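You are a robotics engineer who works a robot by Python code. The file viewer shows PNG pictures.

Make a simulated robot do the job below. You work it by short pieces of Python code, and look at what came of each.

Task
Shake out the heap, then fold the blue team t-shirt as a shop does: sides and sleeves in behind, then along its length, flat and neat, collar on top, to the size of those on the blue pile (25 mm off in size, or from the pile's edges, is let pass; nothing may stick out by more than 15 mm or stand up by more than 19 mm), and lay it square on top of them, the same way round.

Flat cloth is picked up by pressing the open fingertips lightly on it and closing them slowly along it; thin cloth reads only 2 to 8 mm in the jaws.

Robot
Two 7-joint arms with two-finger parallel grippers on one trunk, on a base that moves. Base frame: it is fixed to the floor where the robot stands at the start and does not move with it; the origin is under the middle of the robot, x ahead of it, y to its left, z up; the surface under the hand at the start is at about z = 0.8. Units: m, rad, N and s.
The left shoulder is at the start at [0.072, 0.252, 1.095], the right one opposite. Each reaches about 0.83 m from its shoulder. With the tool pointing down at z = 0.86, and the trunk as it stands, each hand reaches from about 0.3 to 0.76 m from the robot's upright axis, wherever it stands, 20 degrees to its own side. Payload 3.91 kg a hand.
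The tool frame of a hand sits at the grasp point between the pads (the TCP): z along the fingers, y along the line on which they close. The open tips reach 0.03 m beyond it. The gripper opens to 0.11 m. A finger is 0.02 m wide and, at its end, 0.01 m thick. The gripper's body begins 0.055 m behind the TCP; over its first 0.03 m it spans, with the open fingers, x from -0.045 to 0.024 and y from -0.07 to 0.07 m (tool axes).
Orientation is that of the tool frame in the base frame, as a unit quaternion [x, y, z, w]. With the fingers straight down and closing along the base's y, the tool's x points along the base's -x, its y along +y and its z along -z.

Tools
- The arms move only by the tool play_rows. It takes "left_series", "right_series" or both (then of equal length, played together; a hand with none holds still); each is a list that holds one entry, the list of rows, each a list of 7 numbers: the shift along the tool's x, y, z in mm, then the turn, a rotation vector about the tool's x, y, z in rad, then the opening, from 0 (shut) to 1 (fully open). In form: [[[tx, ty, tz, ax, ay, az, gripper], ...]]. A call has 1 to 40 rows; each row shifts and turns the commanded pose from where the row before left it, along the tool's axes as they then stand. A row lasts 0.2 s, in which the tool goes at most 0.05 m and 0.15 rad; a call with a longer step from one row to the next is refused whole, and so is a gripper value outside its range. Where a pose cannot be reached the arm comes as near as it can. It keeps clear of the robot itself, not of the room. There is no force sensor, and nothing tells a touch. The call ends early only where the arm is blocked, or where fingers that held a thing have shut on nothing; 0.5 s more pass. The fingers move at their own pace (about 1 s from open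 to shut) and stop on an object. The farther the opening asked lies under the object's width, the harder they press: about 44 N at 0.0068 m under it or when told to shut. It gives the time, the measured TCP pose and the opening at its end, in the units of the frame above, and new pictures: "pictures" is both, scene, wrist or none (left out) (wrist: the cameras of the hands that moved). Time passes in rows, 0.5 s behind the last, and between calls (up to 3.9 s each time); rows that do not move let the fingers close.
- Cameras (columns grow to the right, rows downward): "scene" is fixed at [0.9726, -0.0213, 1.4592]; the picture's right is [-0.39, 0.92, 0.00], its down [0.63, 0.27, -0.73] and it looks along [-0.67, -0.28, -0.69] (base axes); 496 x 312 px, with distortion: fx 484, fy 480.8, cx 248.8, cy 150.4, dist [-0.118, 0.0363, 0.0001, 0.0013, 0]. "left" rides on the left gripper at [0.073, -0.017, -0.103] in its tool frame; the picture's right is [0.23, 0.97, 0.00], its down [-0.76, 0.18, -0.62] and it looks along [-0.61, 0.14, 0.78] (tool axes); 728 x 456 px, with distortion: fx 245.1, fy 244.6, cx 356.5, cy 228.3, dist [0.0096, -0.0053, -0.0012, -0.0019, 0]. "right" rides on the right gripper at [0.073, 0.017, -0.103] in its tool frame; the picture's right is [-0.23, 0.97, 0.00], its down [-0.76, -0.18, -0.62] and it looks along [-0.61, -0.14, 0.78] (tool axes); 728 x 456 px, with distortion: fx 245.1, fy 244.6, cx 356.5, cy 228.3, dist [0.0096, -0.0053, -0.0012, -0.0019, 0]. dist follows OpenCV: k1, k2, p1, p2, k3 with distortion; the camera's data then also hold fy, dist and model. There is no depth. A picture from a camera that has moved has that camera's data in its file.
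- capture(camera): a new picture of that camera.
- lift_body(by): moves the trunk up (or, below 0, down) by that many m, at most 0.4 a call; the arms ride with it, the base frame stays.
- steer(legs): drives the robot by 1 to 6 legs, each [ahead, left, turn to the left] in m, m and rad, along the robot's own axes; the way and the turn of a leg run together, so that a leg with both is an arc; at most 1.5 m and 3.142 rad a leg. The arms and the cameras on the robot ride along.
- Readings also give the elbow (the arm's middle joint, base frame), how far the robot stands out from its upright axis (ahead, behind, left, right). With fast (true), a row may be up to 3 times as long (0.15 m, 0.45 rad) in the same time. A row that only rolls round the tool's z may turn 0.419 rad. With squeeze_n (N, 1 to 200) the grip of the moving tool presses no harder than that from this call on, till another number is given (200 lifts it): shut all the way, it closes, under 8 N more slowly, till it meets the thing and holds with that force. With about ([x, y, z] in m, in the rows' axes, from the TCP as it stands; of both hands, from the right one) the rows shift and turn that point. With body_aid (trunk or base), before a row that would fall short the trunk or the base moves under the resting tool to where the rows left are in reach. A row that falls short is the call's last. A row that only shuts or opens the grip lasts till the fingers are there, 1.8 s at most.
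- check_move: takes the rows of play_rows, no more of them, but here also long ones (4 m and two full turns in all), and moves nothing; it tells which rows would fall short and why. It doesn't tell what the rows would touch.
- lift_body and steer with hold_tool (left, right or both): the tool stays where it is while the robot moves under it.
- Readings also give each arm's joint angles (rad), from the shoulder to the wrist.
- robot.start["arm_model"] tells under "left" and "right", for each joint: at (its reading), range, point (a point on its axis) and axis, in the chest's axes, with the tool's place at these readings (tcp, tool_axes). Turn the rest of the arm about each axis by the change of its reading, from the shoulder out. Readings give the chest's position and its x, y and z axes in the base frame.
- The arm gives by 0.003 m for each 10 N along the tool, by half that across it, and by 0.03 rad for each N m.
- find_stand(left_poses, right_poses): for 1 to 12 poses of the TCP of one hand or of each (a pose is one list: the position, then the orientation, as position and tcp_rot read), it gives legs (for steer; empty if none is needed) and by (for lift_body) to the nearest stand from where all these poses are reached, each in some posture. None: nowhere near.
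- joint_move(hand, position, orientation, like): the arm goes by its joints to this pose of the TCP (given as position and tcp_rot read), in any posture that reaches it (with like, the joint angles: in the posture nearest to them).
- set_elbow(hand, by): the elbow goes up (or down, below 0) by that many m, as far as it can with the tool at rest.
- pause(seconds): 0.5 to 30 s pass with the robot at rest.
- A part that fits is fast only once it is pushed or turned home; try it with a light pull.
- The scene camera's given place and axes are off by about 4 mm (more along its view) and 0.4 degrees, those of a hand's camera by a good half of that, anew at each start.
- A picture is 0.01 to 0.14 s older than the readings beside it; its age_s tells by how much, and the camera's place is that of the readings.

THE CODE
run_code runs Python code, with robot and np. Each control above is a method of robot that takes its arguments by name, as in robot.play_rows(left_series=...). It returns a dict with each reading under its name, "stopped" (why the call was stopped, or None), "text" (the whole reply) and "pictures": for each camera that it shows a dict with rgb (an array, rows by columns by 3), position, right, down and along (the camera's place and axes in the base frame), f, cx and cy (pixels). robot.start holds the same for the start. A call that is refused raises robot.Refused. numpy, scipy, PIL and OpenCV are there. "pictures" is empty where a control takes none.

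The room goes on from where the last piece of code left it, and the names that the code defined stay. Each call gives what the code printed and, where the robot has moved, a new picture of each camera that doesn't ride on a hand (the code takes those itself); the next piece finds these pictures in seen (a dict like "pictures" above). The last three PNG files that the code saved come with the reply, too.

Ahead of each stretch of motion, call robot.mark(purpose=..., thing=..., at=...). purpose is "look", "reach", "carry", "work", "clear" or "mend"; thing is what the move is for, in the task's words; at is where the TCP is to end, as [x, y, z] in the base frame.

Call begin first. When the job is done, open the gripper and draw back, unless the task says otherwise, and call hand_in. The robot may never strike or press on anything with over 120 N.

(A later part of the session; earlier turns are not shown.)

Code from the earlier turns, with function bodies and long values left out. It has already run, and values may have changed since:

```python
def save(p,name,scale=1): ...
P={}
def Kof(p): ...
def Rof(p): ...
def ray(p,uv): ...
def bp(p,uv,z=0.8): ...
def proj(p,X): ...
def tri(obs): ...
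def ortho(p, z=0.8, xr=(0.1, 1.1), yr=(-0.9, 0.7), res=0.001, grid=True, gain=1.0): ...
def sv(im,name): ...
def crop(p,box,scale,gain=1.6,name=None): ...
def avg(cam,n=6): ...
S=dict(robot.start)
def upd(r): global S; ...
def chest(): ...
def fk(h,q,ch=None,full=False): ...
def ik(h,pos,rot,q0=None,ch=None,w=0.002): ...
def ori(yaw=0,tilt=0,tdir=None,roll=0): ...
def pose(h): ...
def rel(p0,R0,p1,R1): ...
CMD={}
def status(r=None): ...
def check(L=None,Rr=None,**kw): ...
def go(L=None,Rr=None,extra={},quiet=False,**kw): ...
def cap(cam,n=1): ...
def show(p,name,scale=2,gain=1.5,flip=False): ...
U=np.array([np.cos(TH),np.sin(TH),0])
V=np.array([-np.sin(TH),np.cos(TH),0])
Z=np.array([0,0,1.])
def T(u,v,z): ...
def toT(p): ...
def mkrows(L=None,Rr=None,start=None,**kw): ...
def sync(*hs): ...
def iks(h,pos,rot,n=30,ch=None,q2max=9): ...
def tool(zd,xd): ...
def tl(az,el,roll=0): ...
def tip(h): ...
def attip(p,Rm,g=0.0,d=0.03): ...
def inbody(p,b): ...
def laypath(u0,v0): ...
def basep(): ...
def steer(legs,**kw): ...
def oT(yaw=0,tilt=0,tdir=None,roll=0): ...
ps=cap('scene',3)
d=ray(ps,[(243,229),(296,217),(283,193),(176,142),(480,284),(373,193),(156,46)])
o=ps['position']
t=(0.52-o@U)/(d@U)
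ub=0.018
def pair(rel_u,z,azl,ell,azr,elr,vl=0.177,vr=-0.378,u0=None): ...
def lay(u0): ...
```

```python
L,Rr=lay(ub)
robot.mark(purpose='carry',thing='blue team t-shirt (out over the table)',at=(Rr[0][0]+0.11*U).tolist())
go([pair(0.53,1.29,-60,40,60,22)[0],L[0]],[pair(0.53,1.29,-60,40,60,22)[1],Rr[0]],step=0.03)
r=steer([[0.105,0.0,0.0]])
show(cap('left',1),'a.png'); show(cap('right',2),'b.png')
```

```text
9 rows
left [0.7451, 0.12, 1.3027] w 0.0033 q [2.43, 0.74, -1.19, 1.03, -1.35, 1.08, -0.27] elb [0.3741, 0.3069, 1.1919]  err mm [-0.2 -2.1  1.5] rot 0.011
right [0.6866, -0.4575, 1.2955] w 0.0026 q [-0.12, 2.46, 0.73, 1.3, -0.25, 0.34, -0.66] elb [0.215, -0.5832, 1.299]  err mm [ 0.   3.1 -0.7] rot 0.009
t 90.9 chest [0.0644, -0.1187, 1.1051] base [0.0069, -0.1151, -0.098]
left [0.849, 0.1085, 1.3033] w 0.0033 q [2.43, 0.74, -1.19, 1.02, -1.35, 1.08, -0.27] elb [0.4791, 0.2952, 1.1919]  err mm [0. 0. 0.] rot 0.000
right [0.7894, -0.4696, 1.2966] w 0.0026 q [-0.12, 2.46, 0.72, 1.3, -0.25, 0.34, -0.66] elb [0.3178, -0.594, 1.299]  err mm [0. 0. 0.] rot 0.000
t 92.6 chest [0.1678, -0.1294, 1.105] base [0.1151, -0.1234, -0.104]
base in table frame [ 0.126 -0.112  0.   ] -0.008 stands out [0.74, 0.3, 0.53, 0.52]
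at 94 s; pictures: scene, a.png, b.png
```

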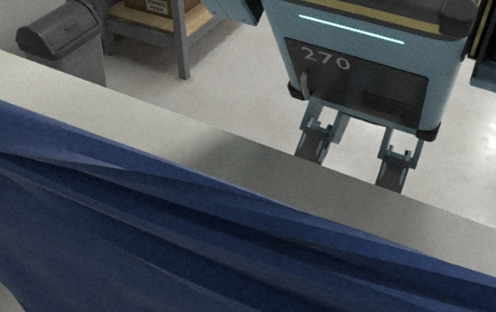

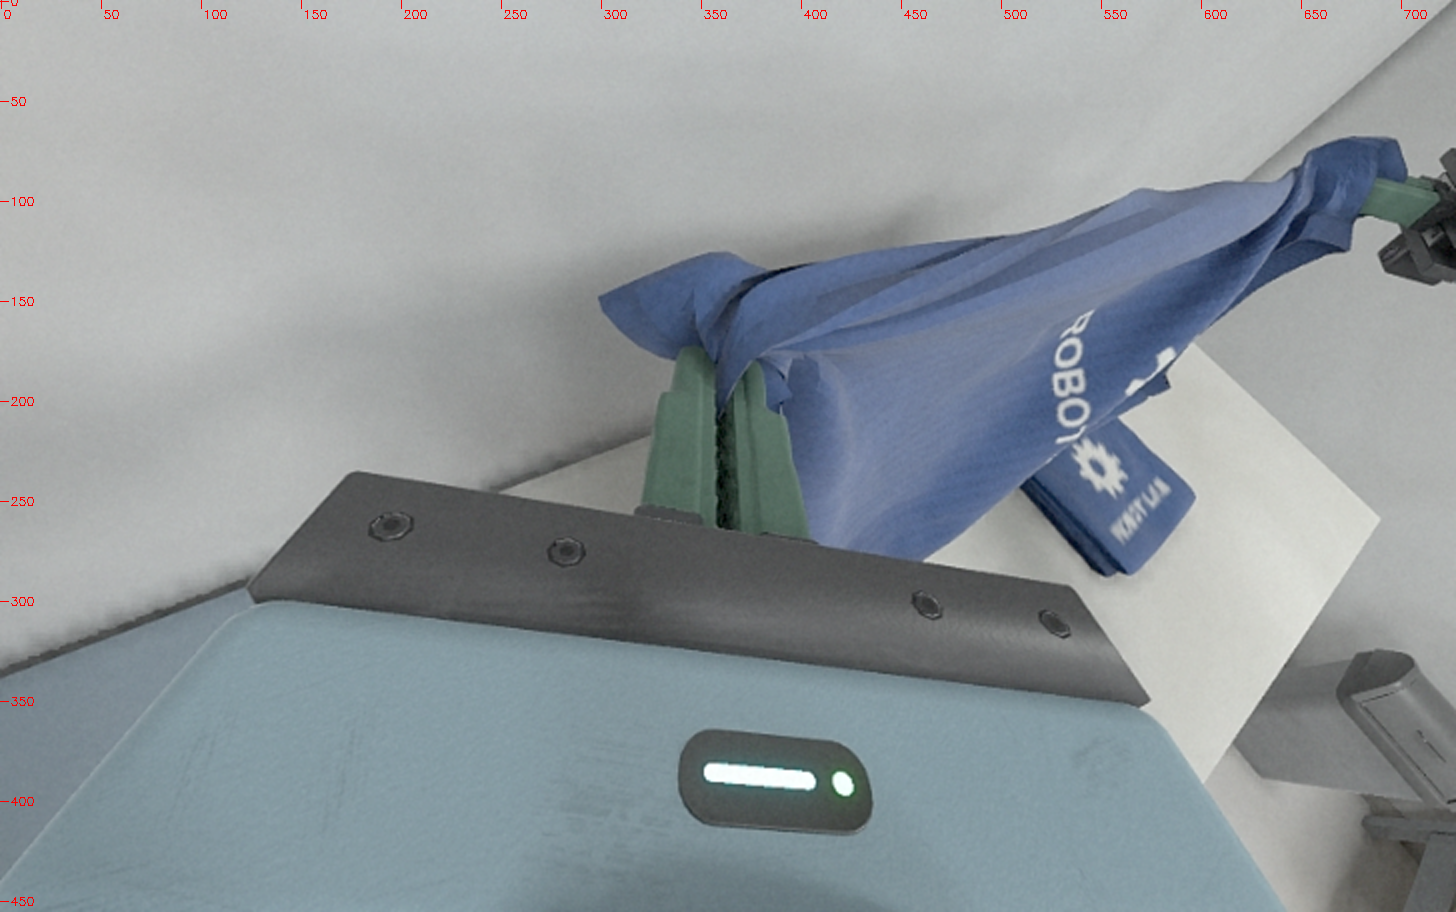

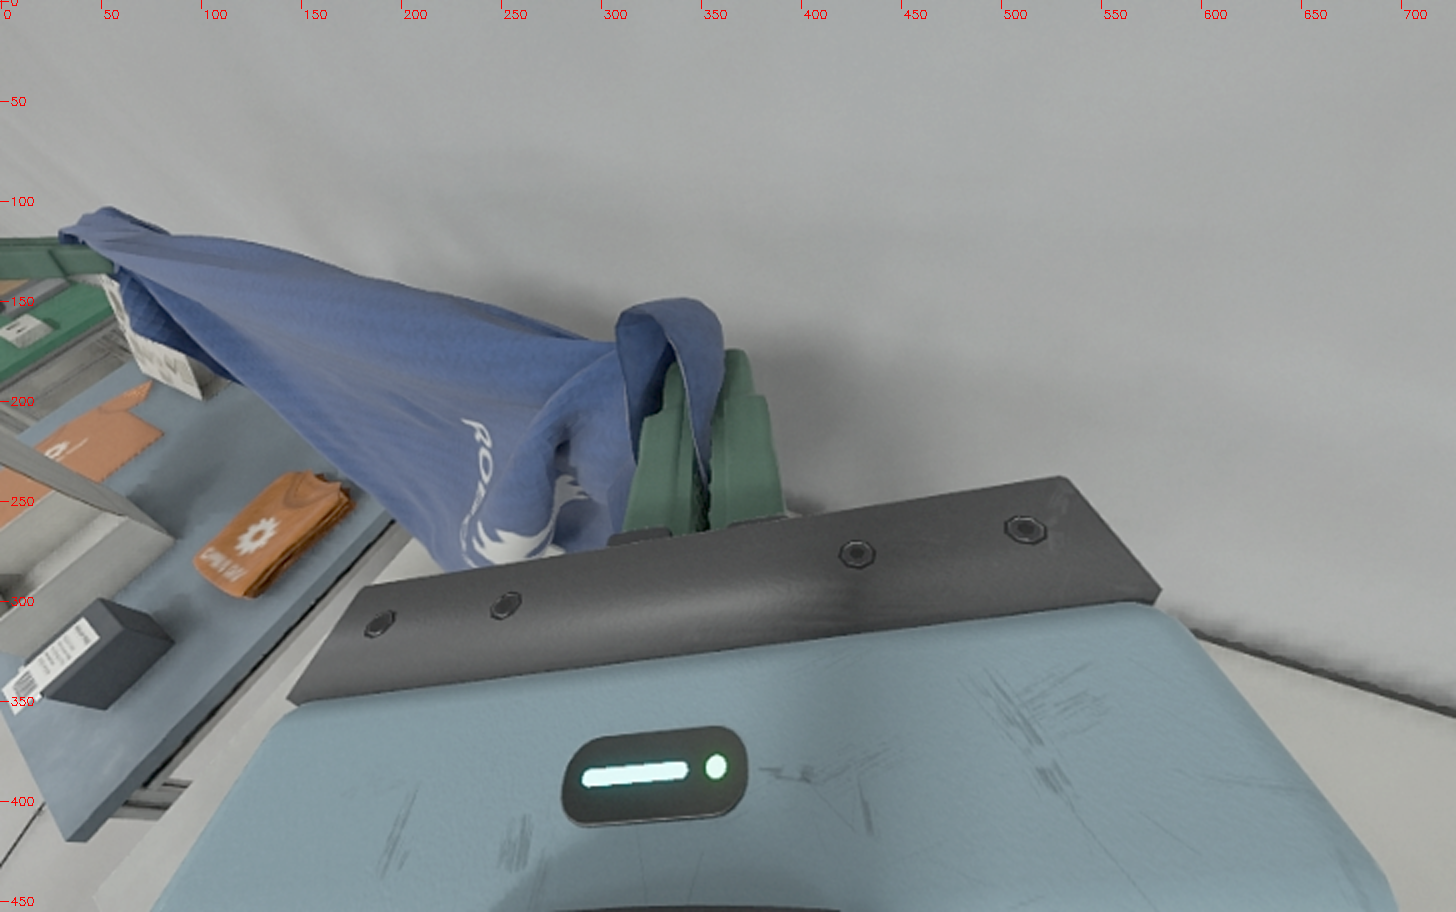

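```python
ub=0.126
W=[pair(0.66,1.205,-42,32,38,22,0.172,-0.375),pair(0.46,1.01,-65,48,62,42,0.172,-0.375),pair(0.275,0.828,-95,58,95,55,0.172,-0.375)]
L,Rr=[w[0] for w in W],[w[1] for w in W]
r=check(L,Rr)
if 'short' not in r['text']:
    robot.mark(purpose='work',thing='blue team t-shirt (lay it flat, face down)',at=Rr[-1][0].tolist())
    go(L,Rr,step=0.045)
    show(cap('left',1),'a.png'); show(cap('right',2),'b.png'); show(cap('scene',3),'c.png',3,1.7)
```

```text
15 rows: every row is in reach
15 rows
left [0.4195, 0.1487, 0.8537] w 0.0031 q [1.75, 1.74, -1.59, 2.46, -1.31, 0.99, -1.09] elb [0.2231, 0.4529, 1.1031]  err mm [1.  0.3 0.3] rot 0.015
right [0.3642, -0.4295, 0.8524] w 0.0026 q [0.4, 1.86, -0.4, 2.46, -1.12, 0.65, -1.22] elb [0.1639, -0.7059, 1.1759]  err mm [ 1.1 -0.6 -0.2] rot 0.008
t 99.8 chest [0.1686, -0.1293, 1.1053] base [0.1154, -0.1234, -0.104]
at 100 s; pictures: scene, a.png, b.png, c.png
```

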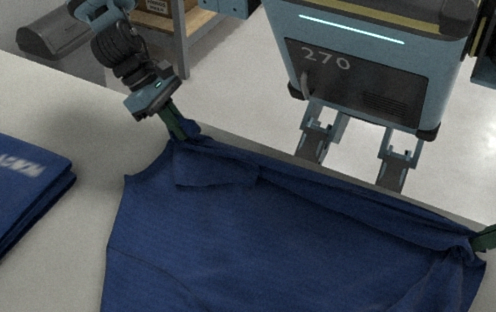

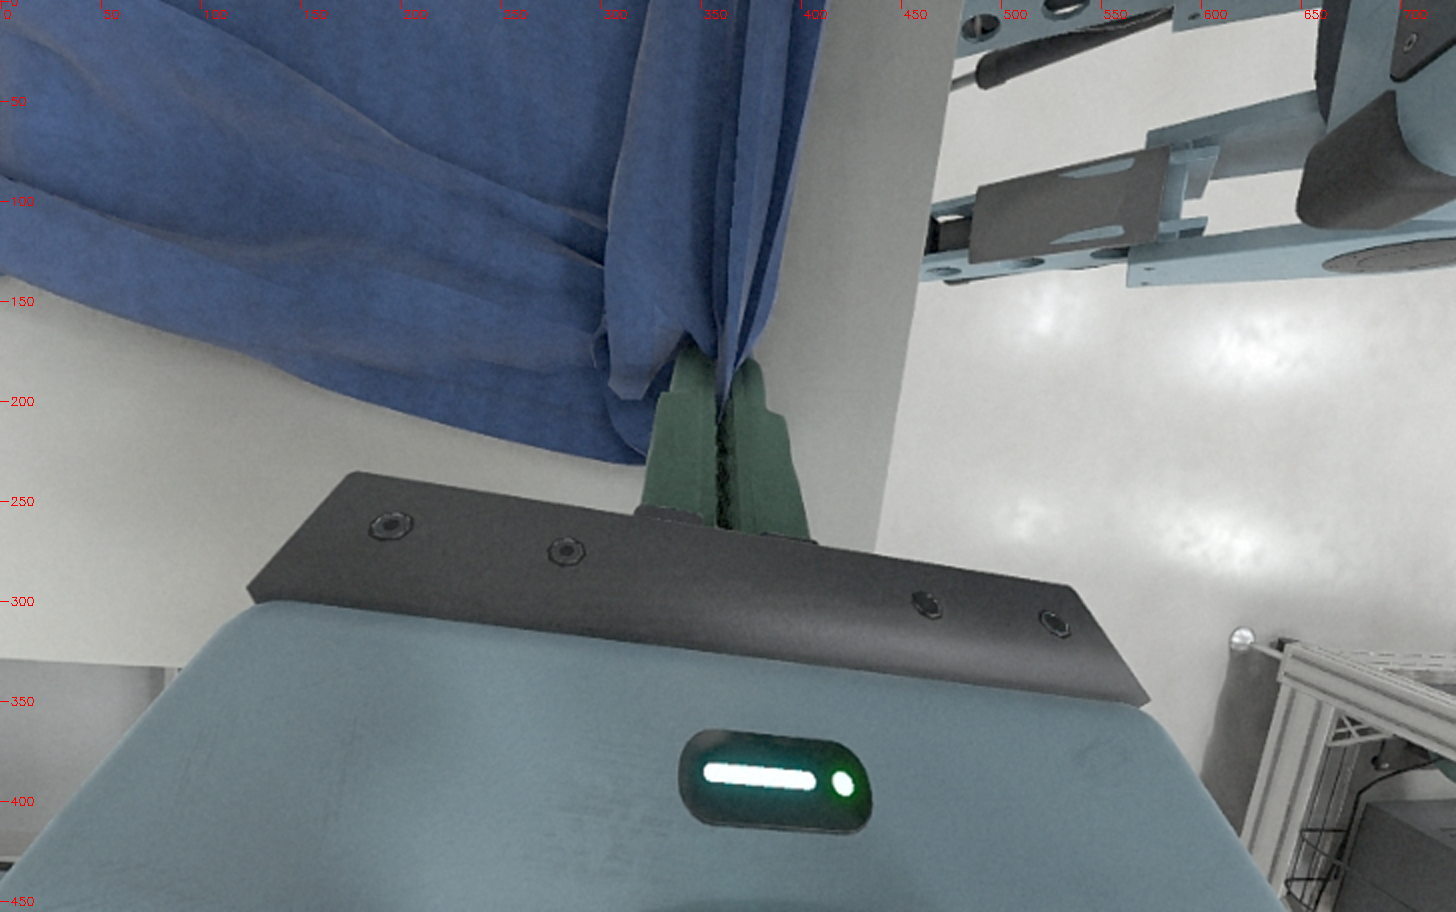

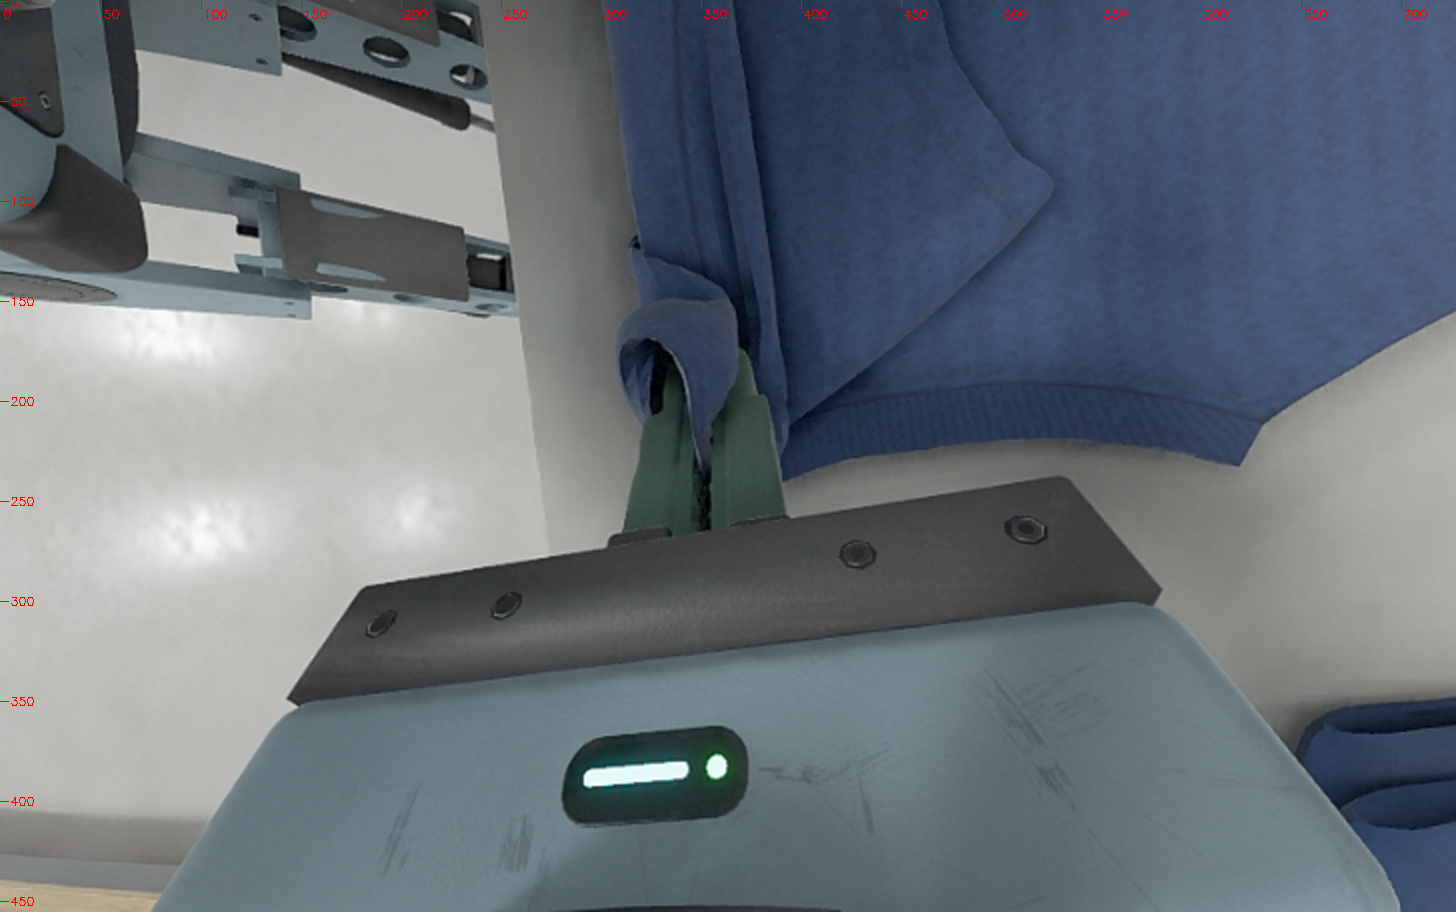

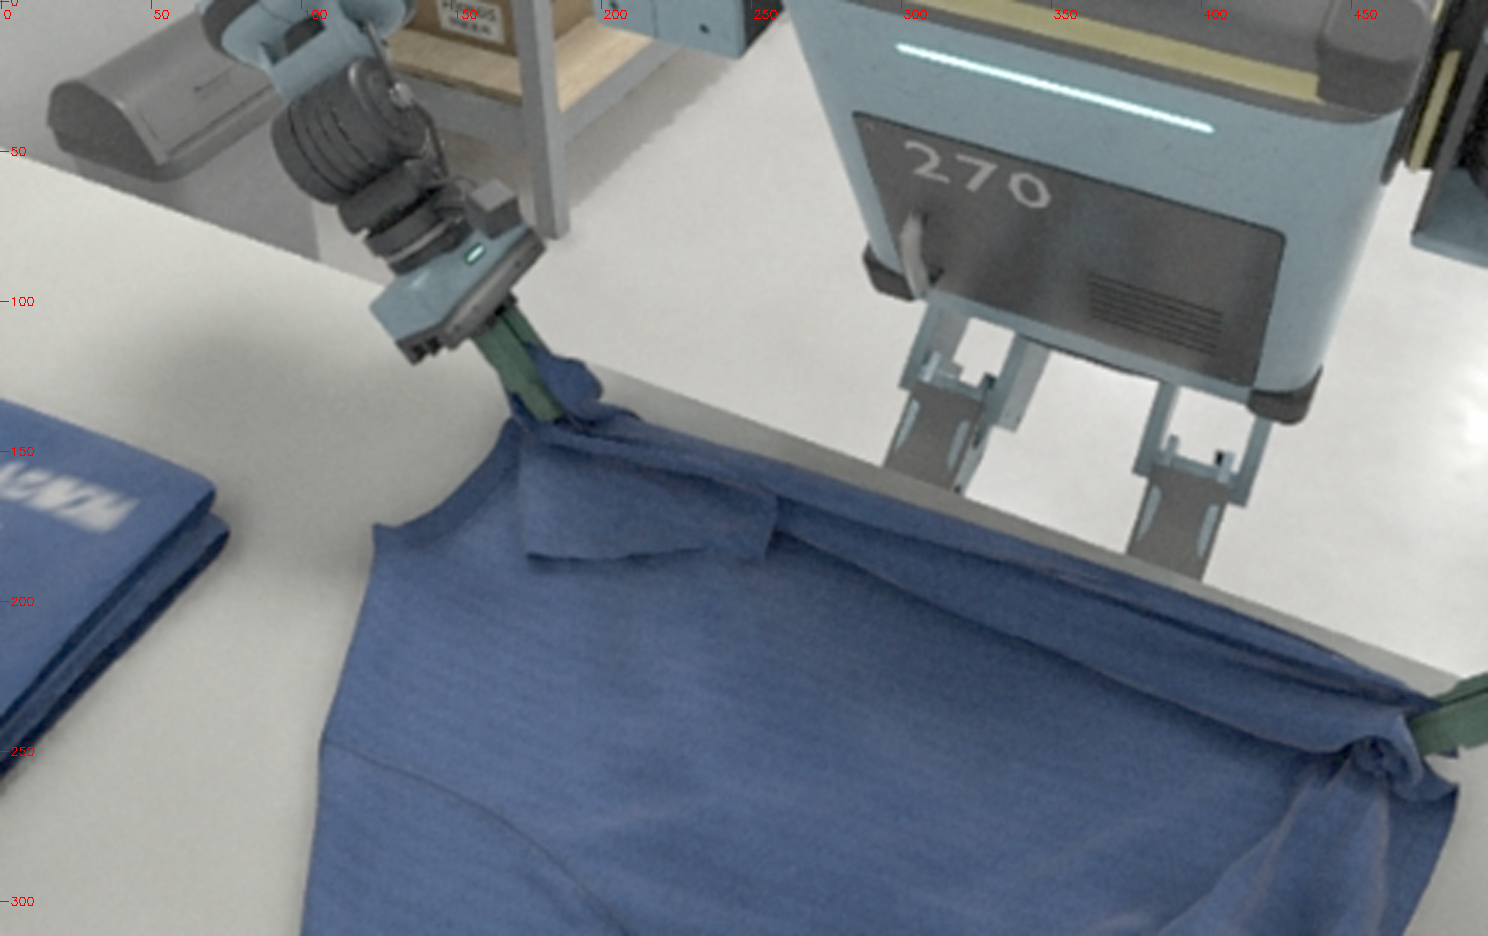

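```python
def toTcam(p):
    M=np.array([U,V,Z]); q=dict(p)
    for k in('position','right','down','along'): q[k]=M@np.array(p[k])
    return q
def oT_(p,z=0.803,ur=(0.25,1.05),vr=(-0.55,0.35),res=0.0007,gain=1.7,grid=True): return ortho(toTcam(p),z,ur,vr,res,grid,gain)
sv(oT_(P['scene']),'a.png'); sv(oT_(P['left'],ur=(0.25,0.9),vr=(-0.1,0.35)),'b.png'); sv(oT_(P['right'],ur=(0.25,0.9),vr=(-0.55,-0.1)),'c.png')
```

```text
at 100 s; pictures: a.png, b.png, c.png
```

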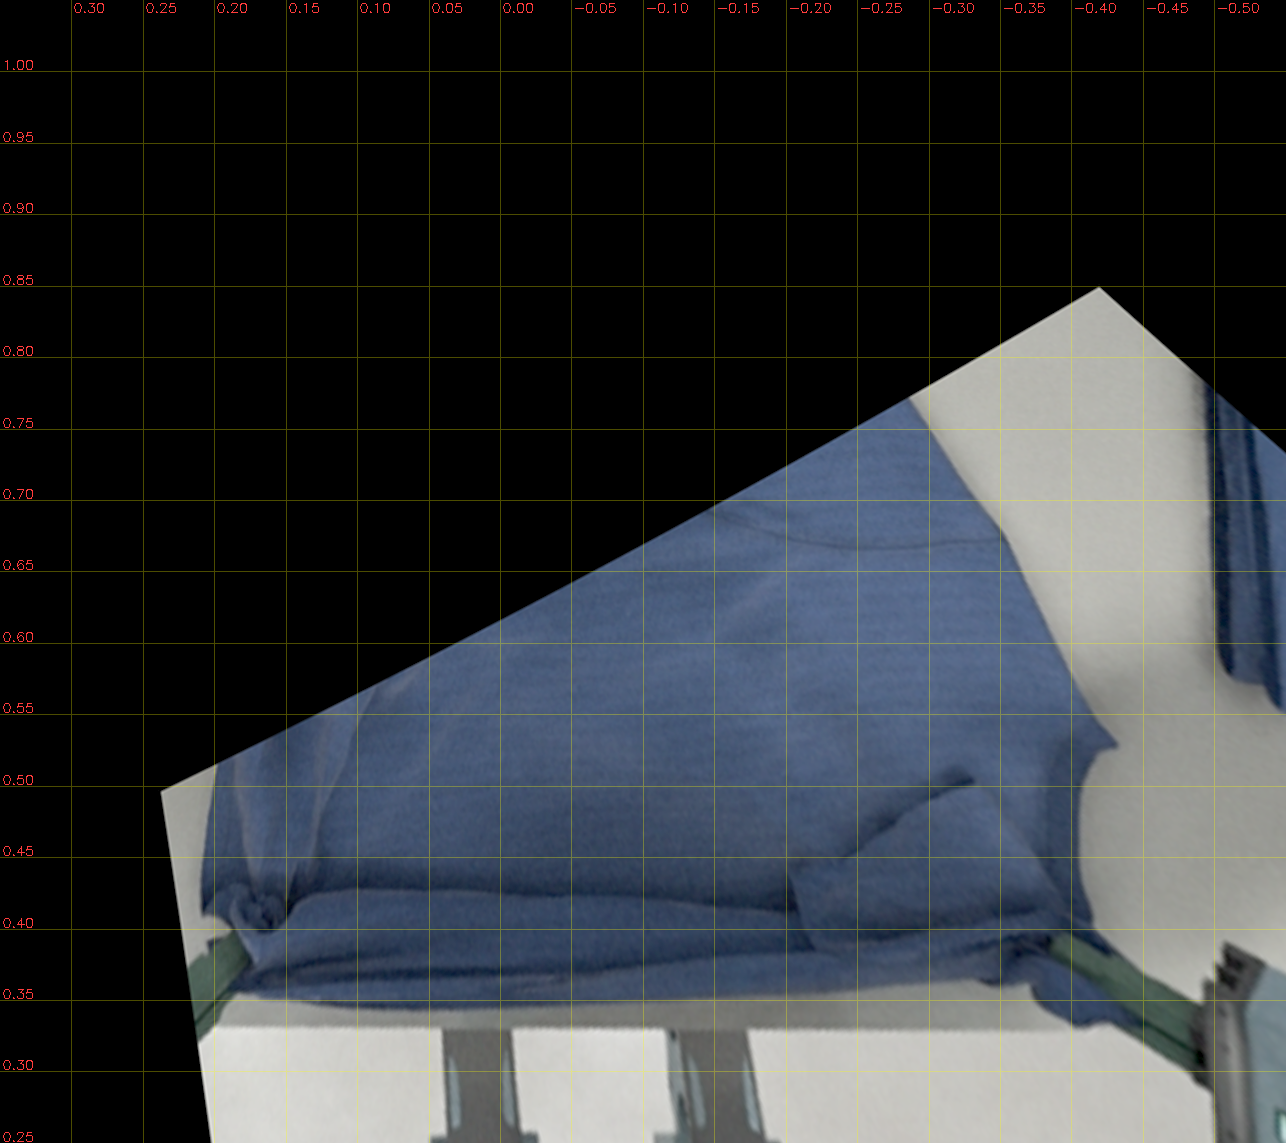

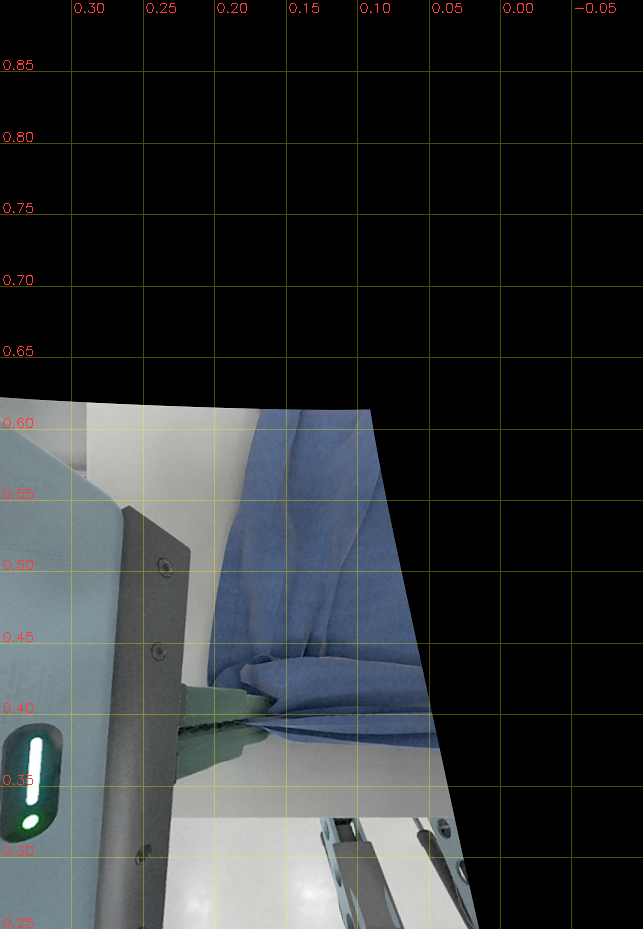

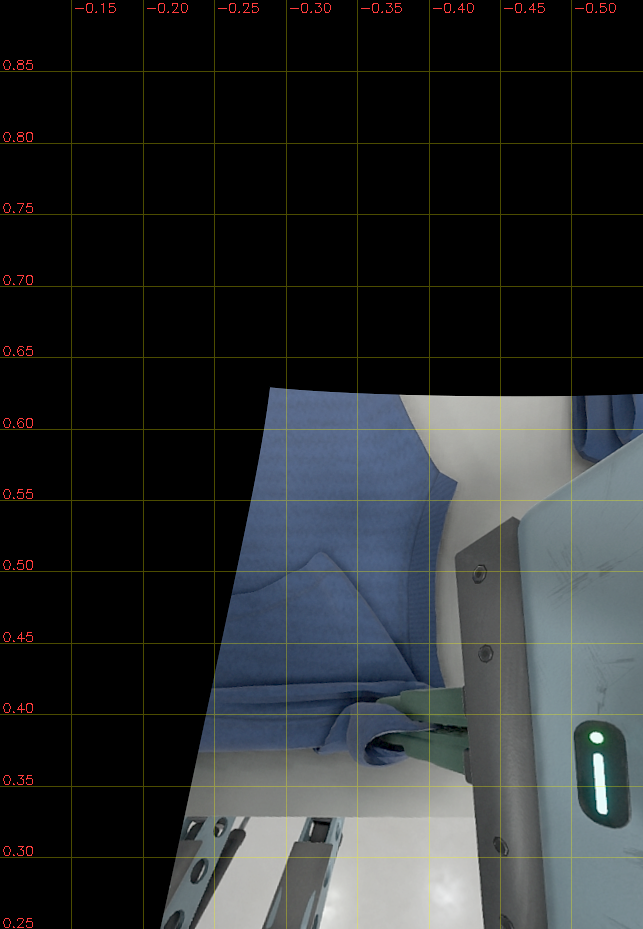

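```python
pL,RL=CMD['left']; pR,RR=CMD['right']
L=[(pL-0.01*Z,RL,0.35),(None,None,0.35),(pL-0.07*RL[:,2],RL,0.4),(T(0.56,0.17,1.17),tl(-15,55),0.4)]
Rr=[(pR-0.01*Z,RR,0.35),(None,None,0.35),(pR-0.08*RR[:,2],RR,0.4),(T(0.56,-0.33,1.17),tl(20,55),0.4)]
r=check(L,Rr)
```

```text
15 rows: every row is in reach
at 100 s; pictures: scene
```

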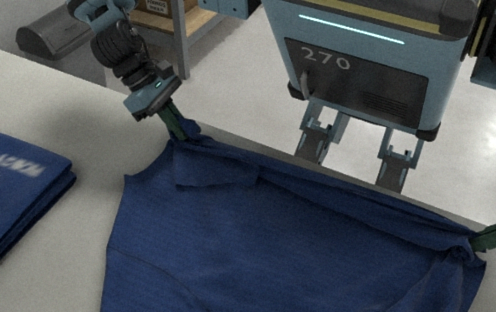

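```python
robot.mark(purpose='clear',thing='blue team t-shirt (let go of its near side)',at=Rr[2][0].tolist())
go(L[:3],Rr[:3],ns=[2,1,2])
r=upd(robot.set_elbow(hand='right',by=-0.14)); status(r)
show(cap('scene',3),'c.png',3,1.7)
r=check(L[3:],Rr[3:])
check(None,[Rr[3],attip(T(0.85,-0.25,0.81),tl(20,60))])
```

```text
5 rows
left [0.4259, 0.1849, 0.913] w 0.0441 q [1.82, 1.84, -1.42, 2.41, -1.08, 1.2, -1.21] elb [0.189, 0.4521, 1.116]  err mm [0.6 0.  0.2] rot 0.003
right [0.3629, -0.4752, 0.9181] w 0.0445 q [0.77, 2.05, -0.62, 2.41, -0.73, 0.83, -1.54] elb [0.118, -0.6821, 1.2357]  err mm [ 0.2 -0.4 -0. ] rot 0.002
t 101.8 chest [0.1682, -0.1293, 1.1053] base [0.1154, -0.1234, -0.106]
left [0.4262, 0.1849, 0.9126] w 0.0441 q [1.87, 1.84, -1.46, 2.41, -1.09, 1.21, -1.2] elb [0.1889, 0.4519, 1.1111]  err mm [ 0.9  0.  -0.2] rot 0.003
right [0.3637, -0.4758, 0.9174] w 0.0445 q [1.99, 1.8, -1.56, 2.4, -1.06, 1.22, -1.19] elb [0.0798, -0.706, 1.1001]  err mm [ 1.  -1.  -0.7] rot 0.004
t 104.4 chest [0.1686, -0.1292, 1.1052] base [0.1154, -0.1234, -0.104]
11 rows: every row is in reach
21 rows: every row is in reach
at 104 s; pictures: scene, c.png
```

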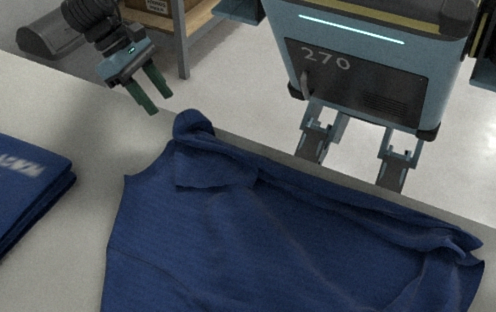

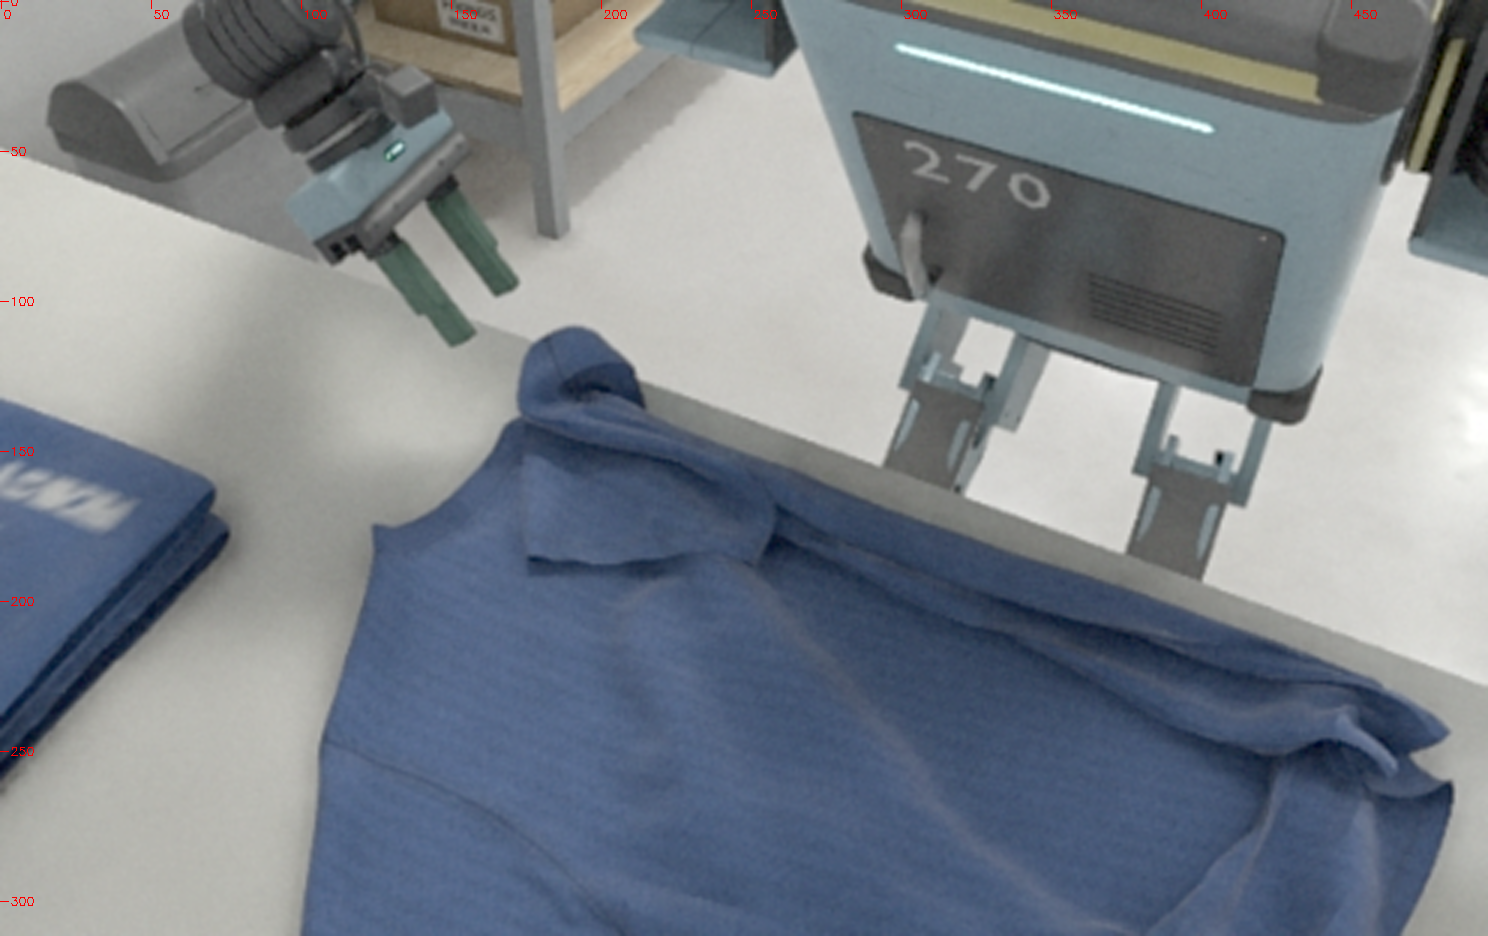

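```python
robot.mark(purpose='look',thing='blue team t-shirt (its far side and hem)',at=T(0.56,-0.33,1.17).tolist())
go(L[3:],Rr[3:])
show(cap('left',3),'a.png'); sv(oT_(P['left']),'b.png'); sv(oT_(cap('right',5)),'c.png')
```

```text
11 rows
left [0.5752, 0.1155, 1.1703] w 0.0441 q [2.33, 1.14, -0.98, 2.18, -1.47, 1.75, 0.81] elb [0.3959, 0.393, 1.148]  err mm [ 1.5 -0.   0.3] rot 0.007
right [0.5268, -0.3829, 1.1697] w 0.0445 q [2.52, 1.0, -1.23, 2.18, -1.43, 1.61, 0.88] elb [0.3121, -0.6641, 1.188]  err mm [ 1.  -0.7 -0.3] rot 0.005
t 107.1 chest [0.1688, -0.1292, 1.1049] base [0.1154, -0.1234, -0.104]
at 107 s; pictures: scene, a.png, b.png, c.png
```

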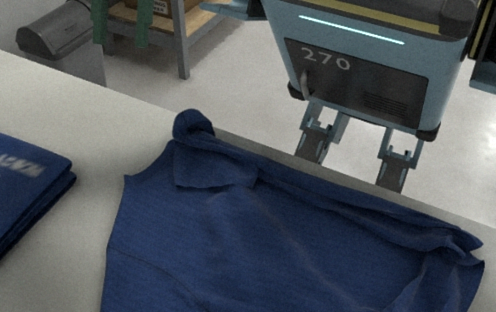

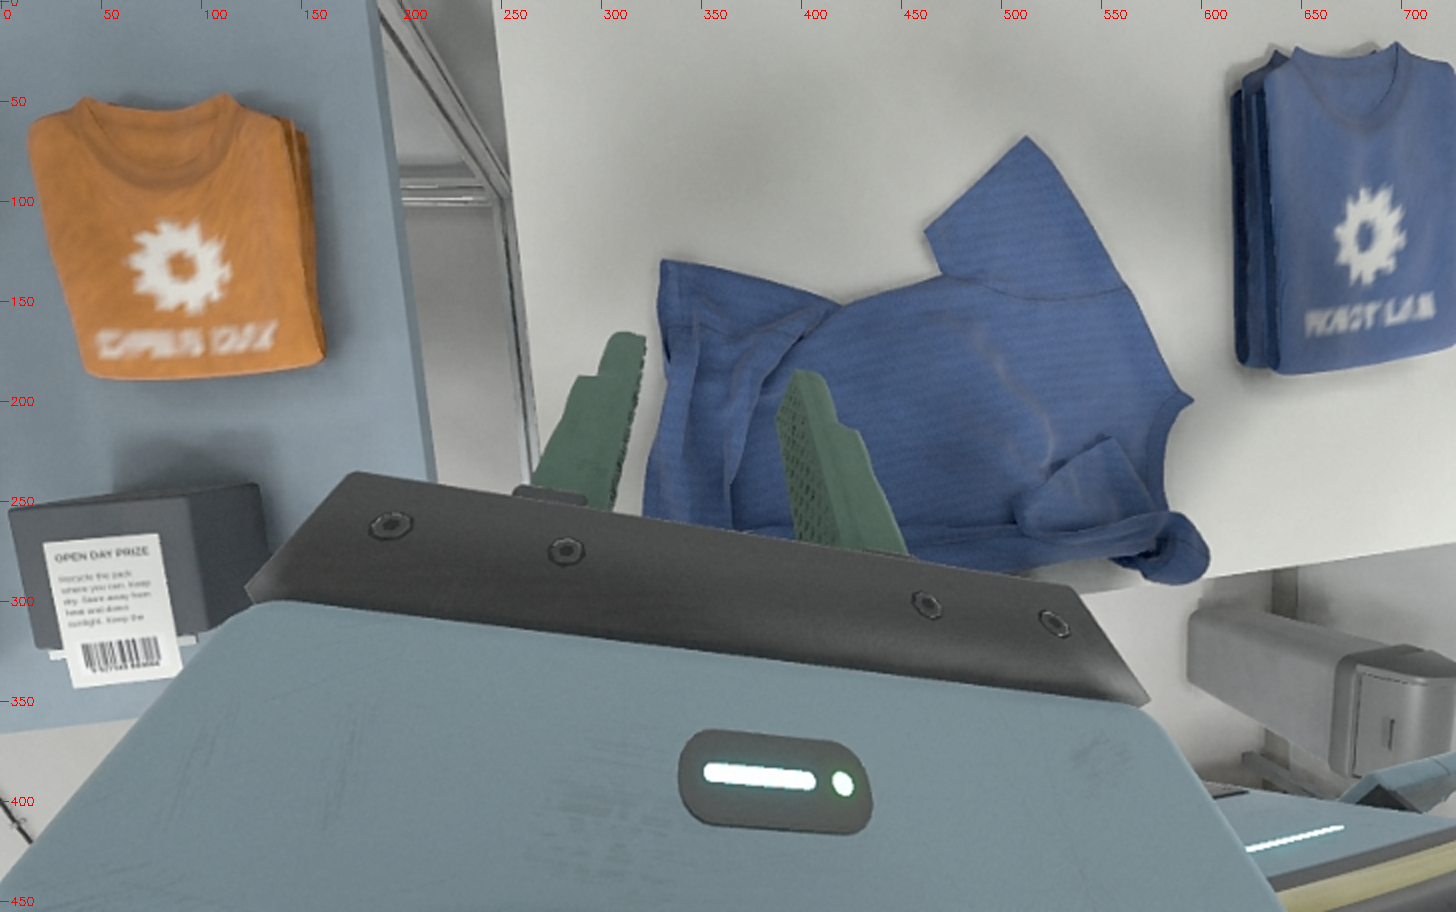

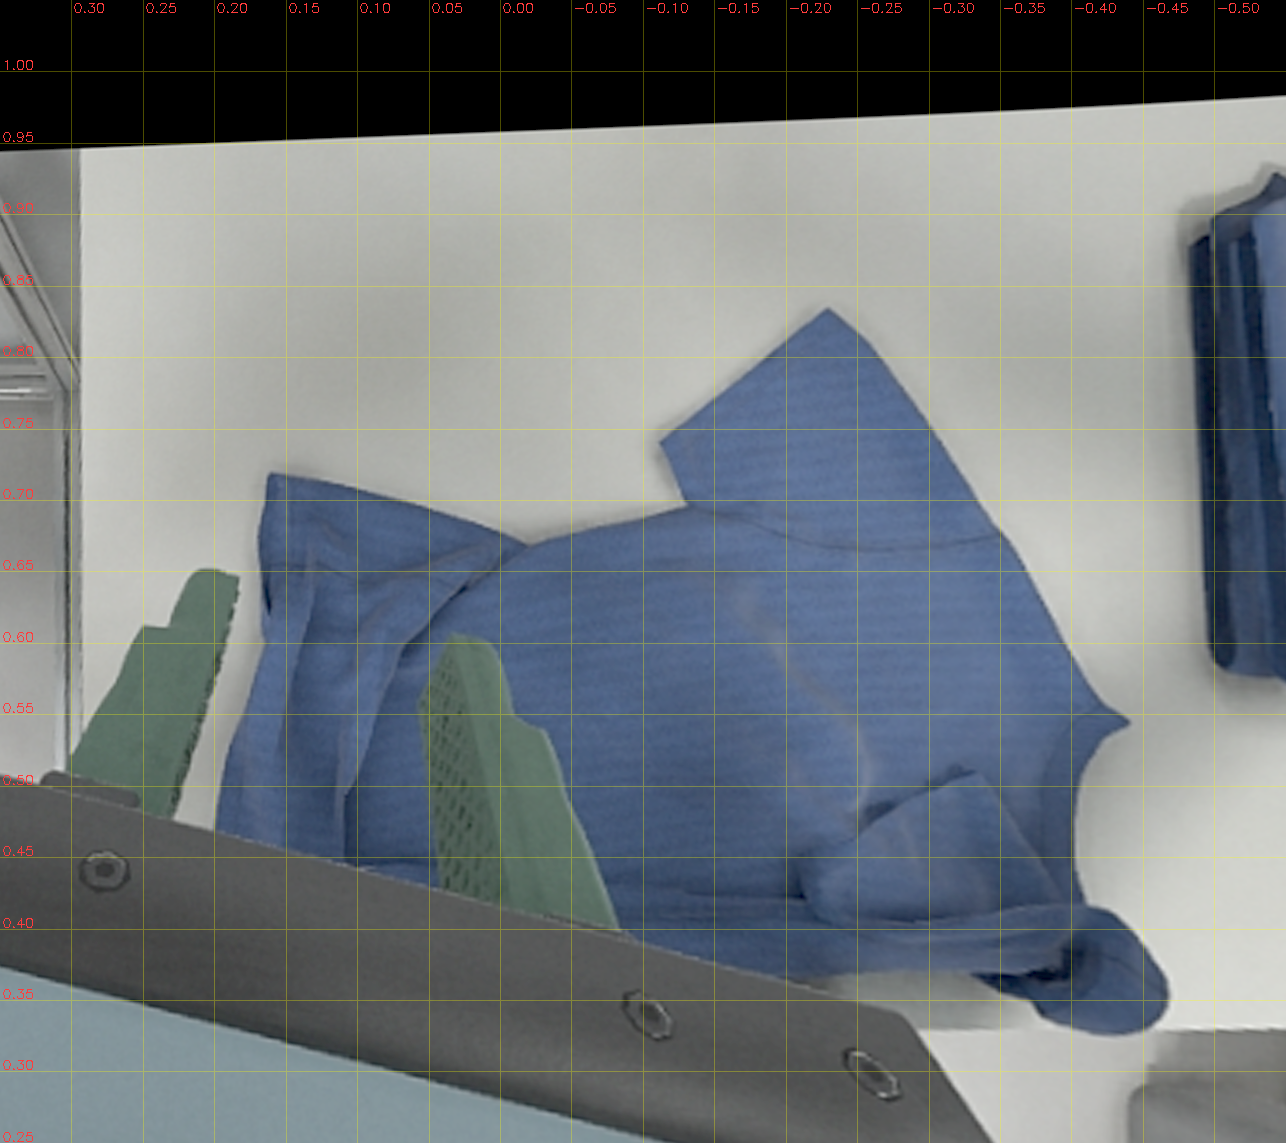

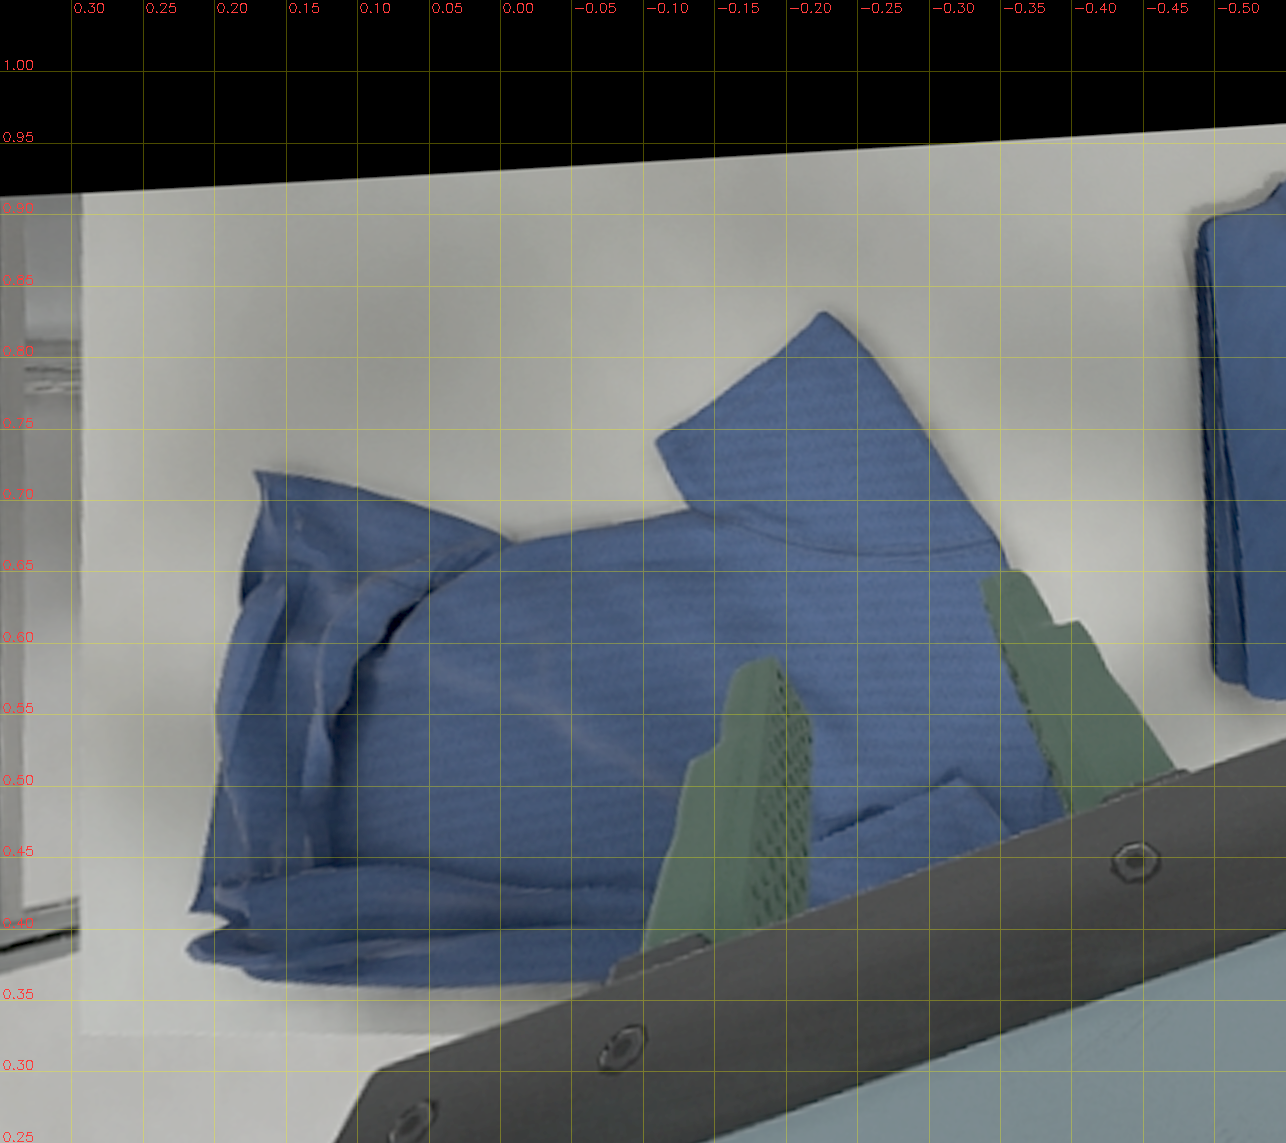

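```python
P5=dict(P)
robot.mark(purpose='reach',thing='blue team t-shirt (near shoulder and hem corner)',at=T(0.36,-0.41,0.87).tolist())
r=upd(robot.lift_body(by=0.15,hold_tool='both')); status(r); print(S['chest axes'],S['trunk travel left (down, up)'],S['stands out'])
ps=cap('scene',6)
crop(ps,(150,95,290,200),8,2.0,'a.png'); crop(ps,(390,200,496,300),9,2.0,'b.png')
```

```text
left [0.5749, 0.1157, 1.168] w 0.0441 q [1.74, 1.23, -1.36, 2.24, -1.84, 1.31, 0.79] elb [0.3181, 0.4139, 1.265]  err mm [ 1.2  0.2 -2. ] rot 0.004
right [0.5267, -0.3827, 1.168] w 0.0445 q [1.97, 1.05, -1.63, 2.23, -1.83, 1.22, 0.9] elb [0.2519, -0.667, 1.3028]  err mm [ 0.9 -0.5 -2. ] rot 0.005
t 110.0 chest [0.1022, -0.1225, 1.2587] base [0.1154, -0.1234, -0.104]
[[0.984, -0.1026, -0.1455], [0.1036, 0.9946, -0.0001], [0.1447, -0.015, 0.9894]] [-0.509, 0.005] [0.47, 0.28, 0.62, 0.59]
at 110 s; pictures: scene, a.png, b.png
```

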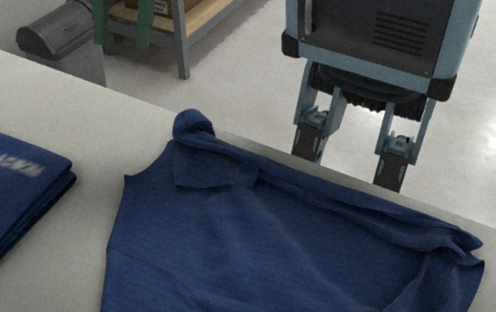

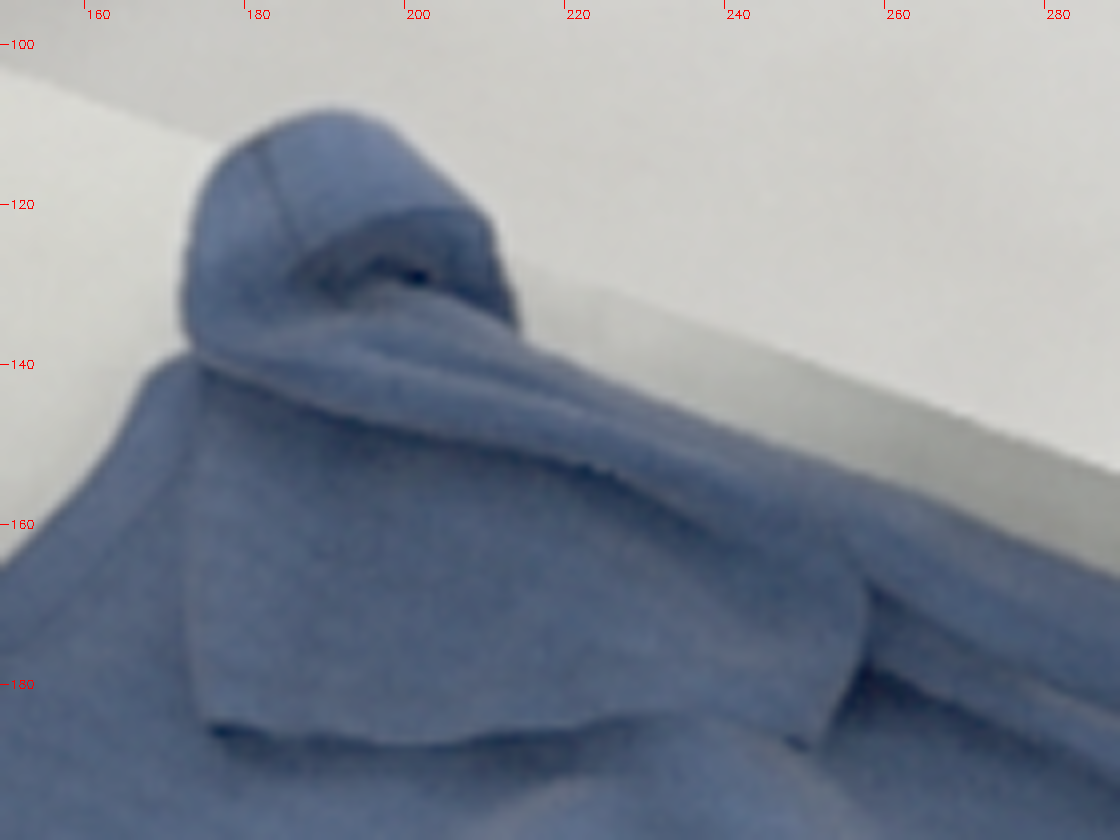

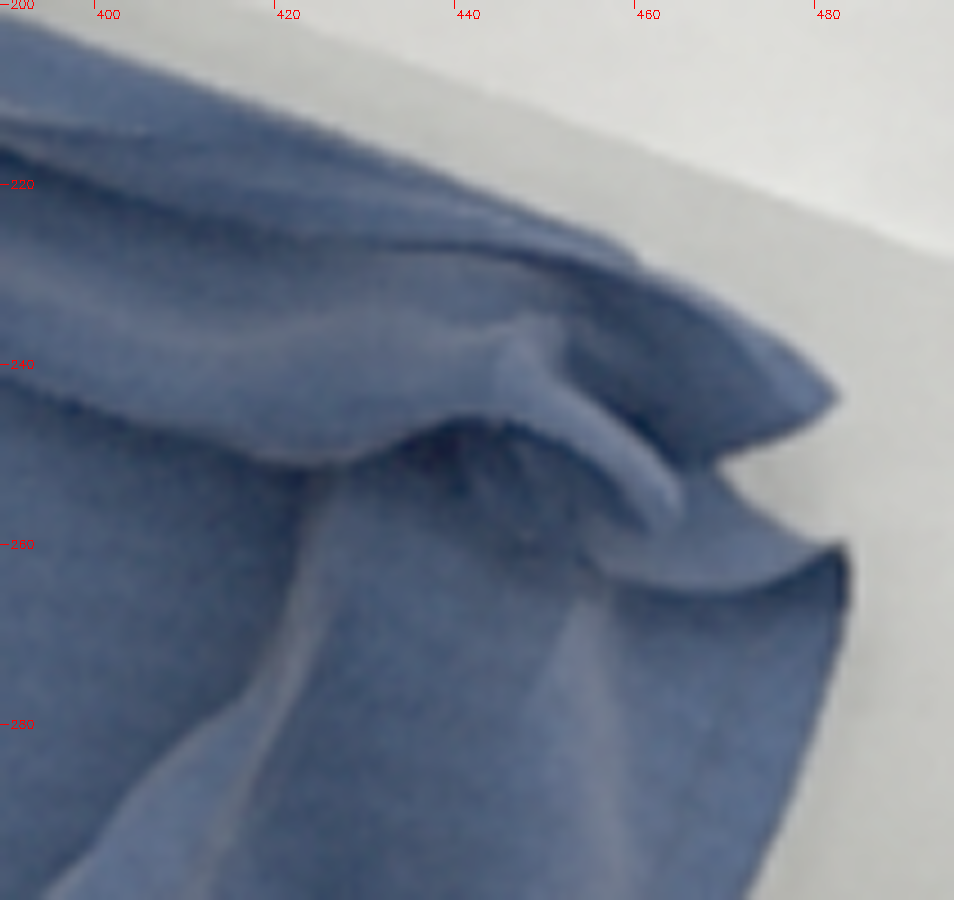

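```python
L=[(T(0.385,0.225,0.91),tl(-90,65),0.35)]; Rr=[(T(0.365,-0.435,0.94),tl(90,62),0.35)]
r=check(L,Rr)
if 'short' not in r['text']:
    go(L,Rr)
    crop(cap('left',3),(240,20,480,250),5,1.6,'a.png'); crop(cap('right',5),(230,10,470,250),5,1.8,'b.png')
```

```text
11 rows: every row is in reach
11 rows
left [0.4051, 0.1866, 0.9099] w 0.0381 q [1.2, 1.53, -1.66, 2.19, -1.55, 0.84, -1.05] elb [0.2179, 0.4522, 1.232]  err mm [ 0.3 -0.5 -0.1] rot 0.006
right [0.3221, -0.4688, 0.9397] w 0.0386 q [1.48, 1.59, -1.89, 2.29, -1.49, 0.86, -1.05] elb [0.0809, -0.709, 1.2409]  err mm [ 0.5 -0.8 -0.3] rot 0.004
t 113.1 chest [0.1021, -0.1226, 1.2587] base [0.1154, -0.1234, -0.104]
at 113 s; pictures: scene, a.png, b.png
```

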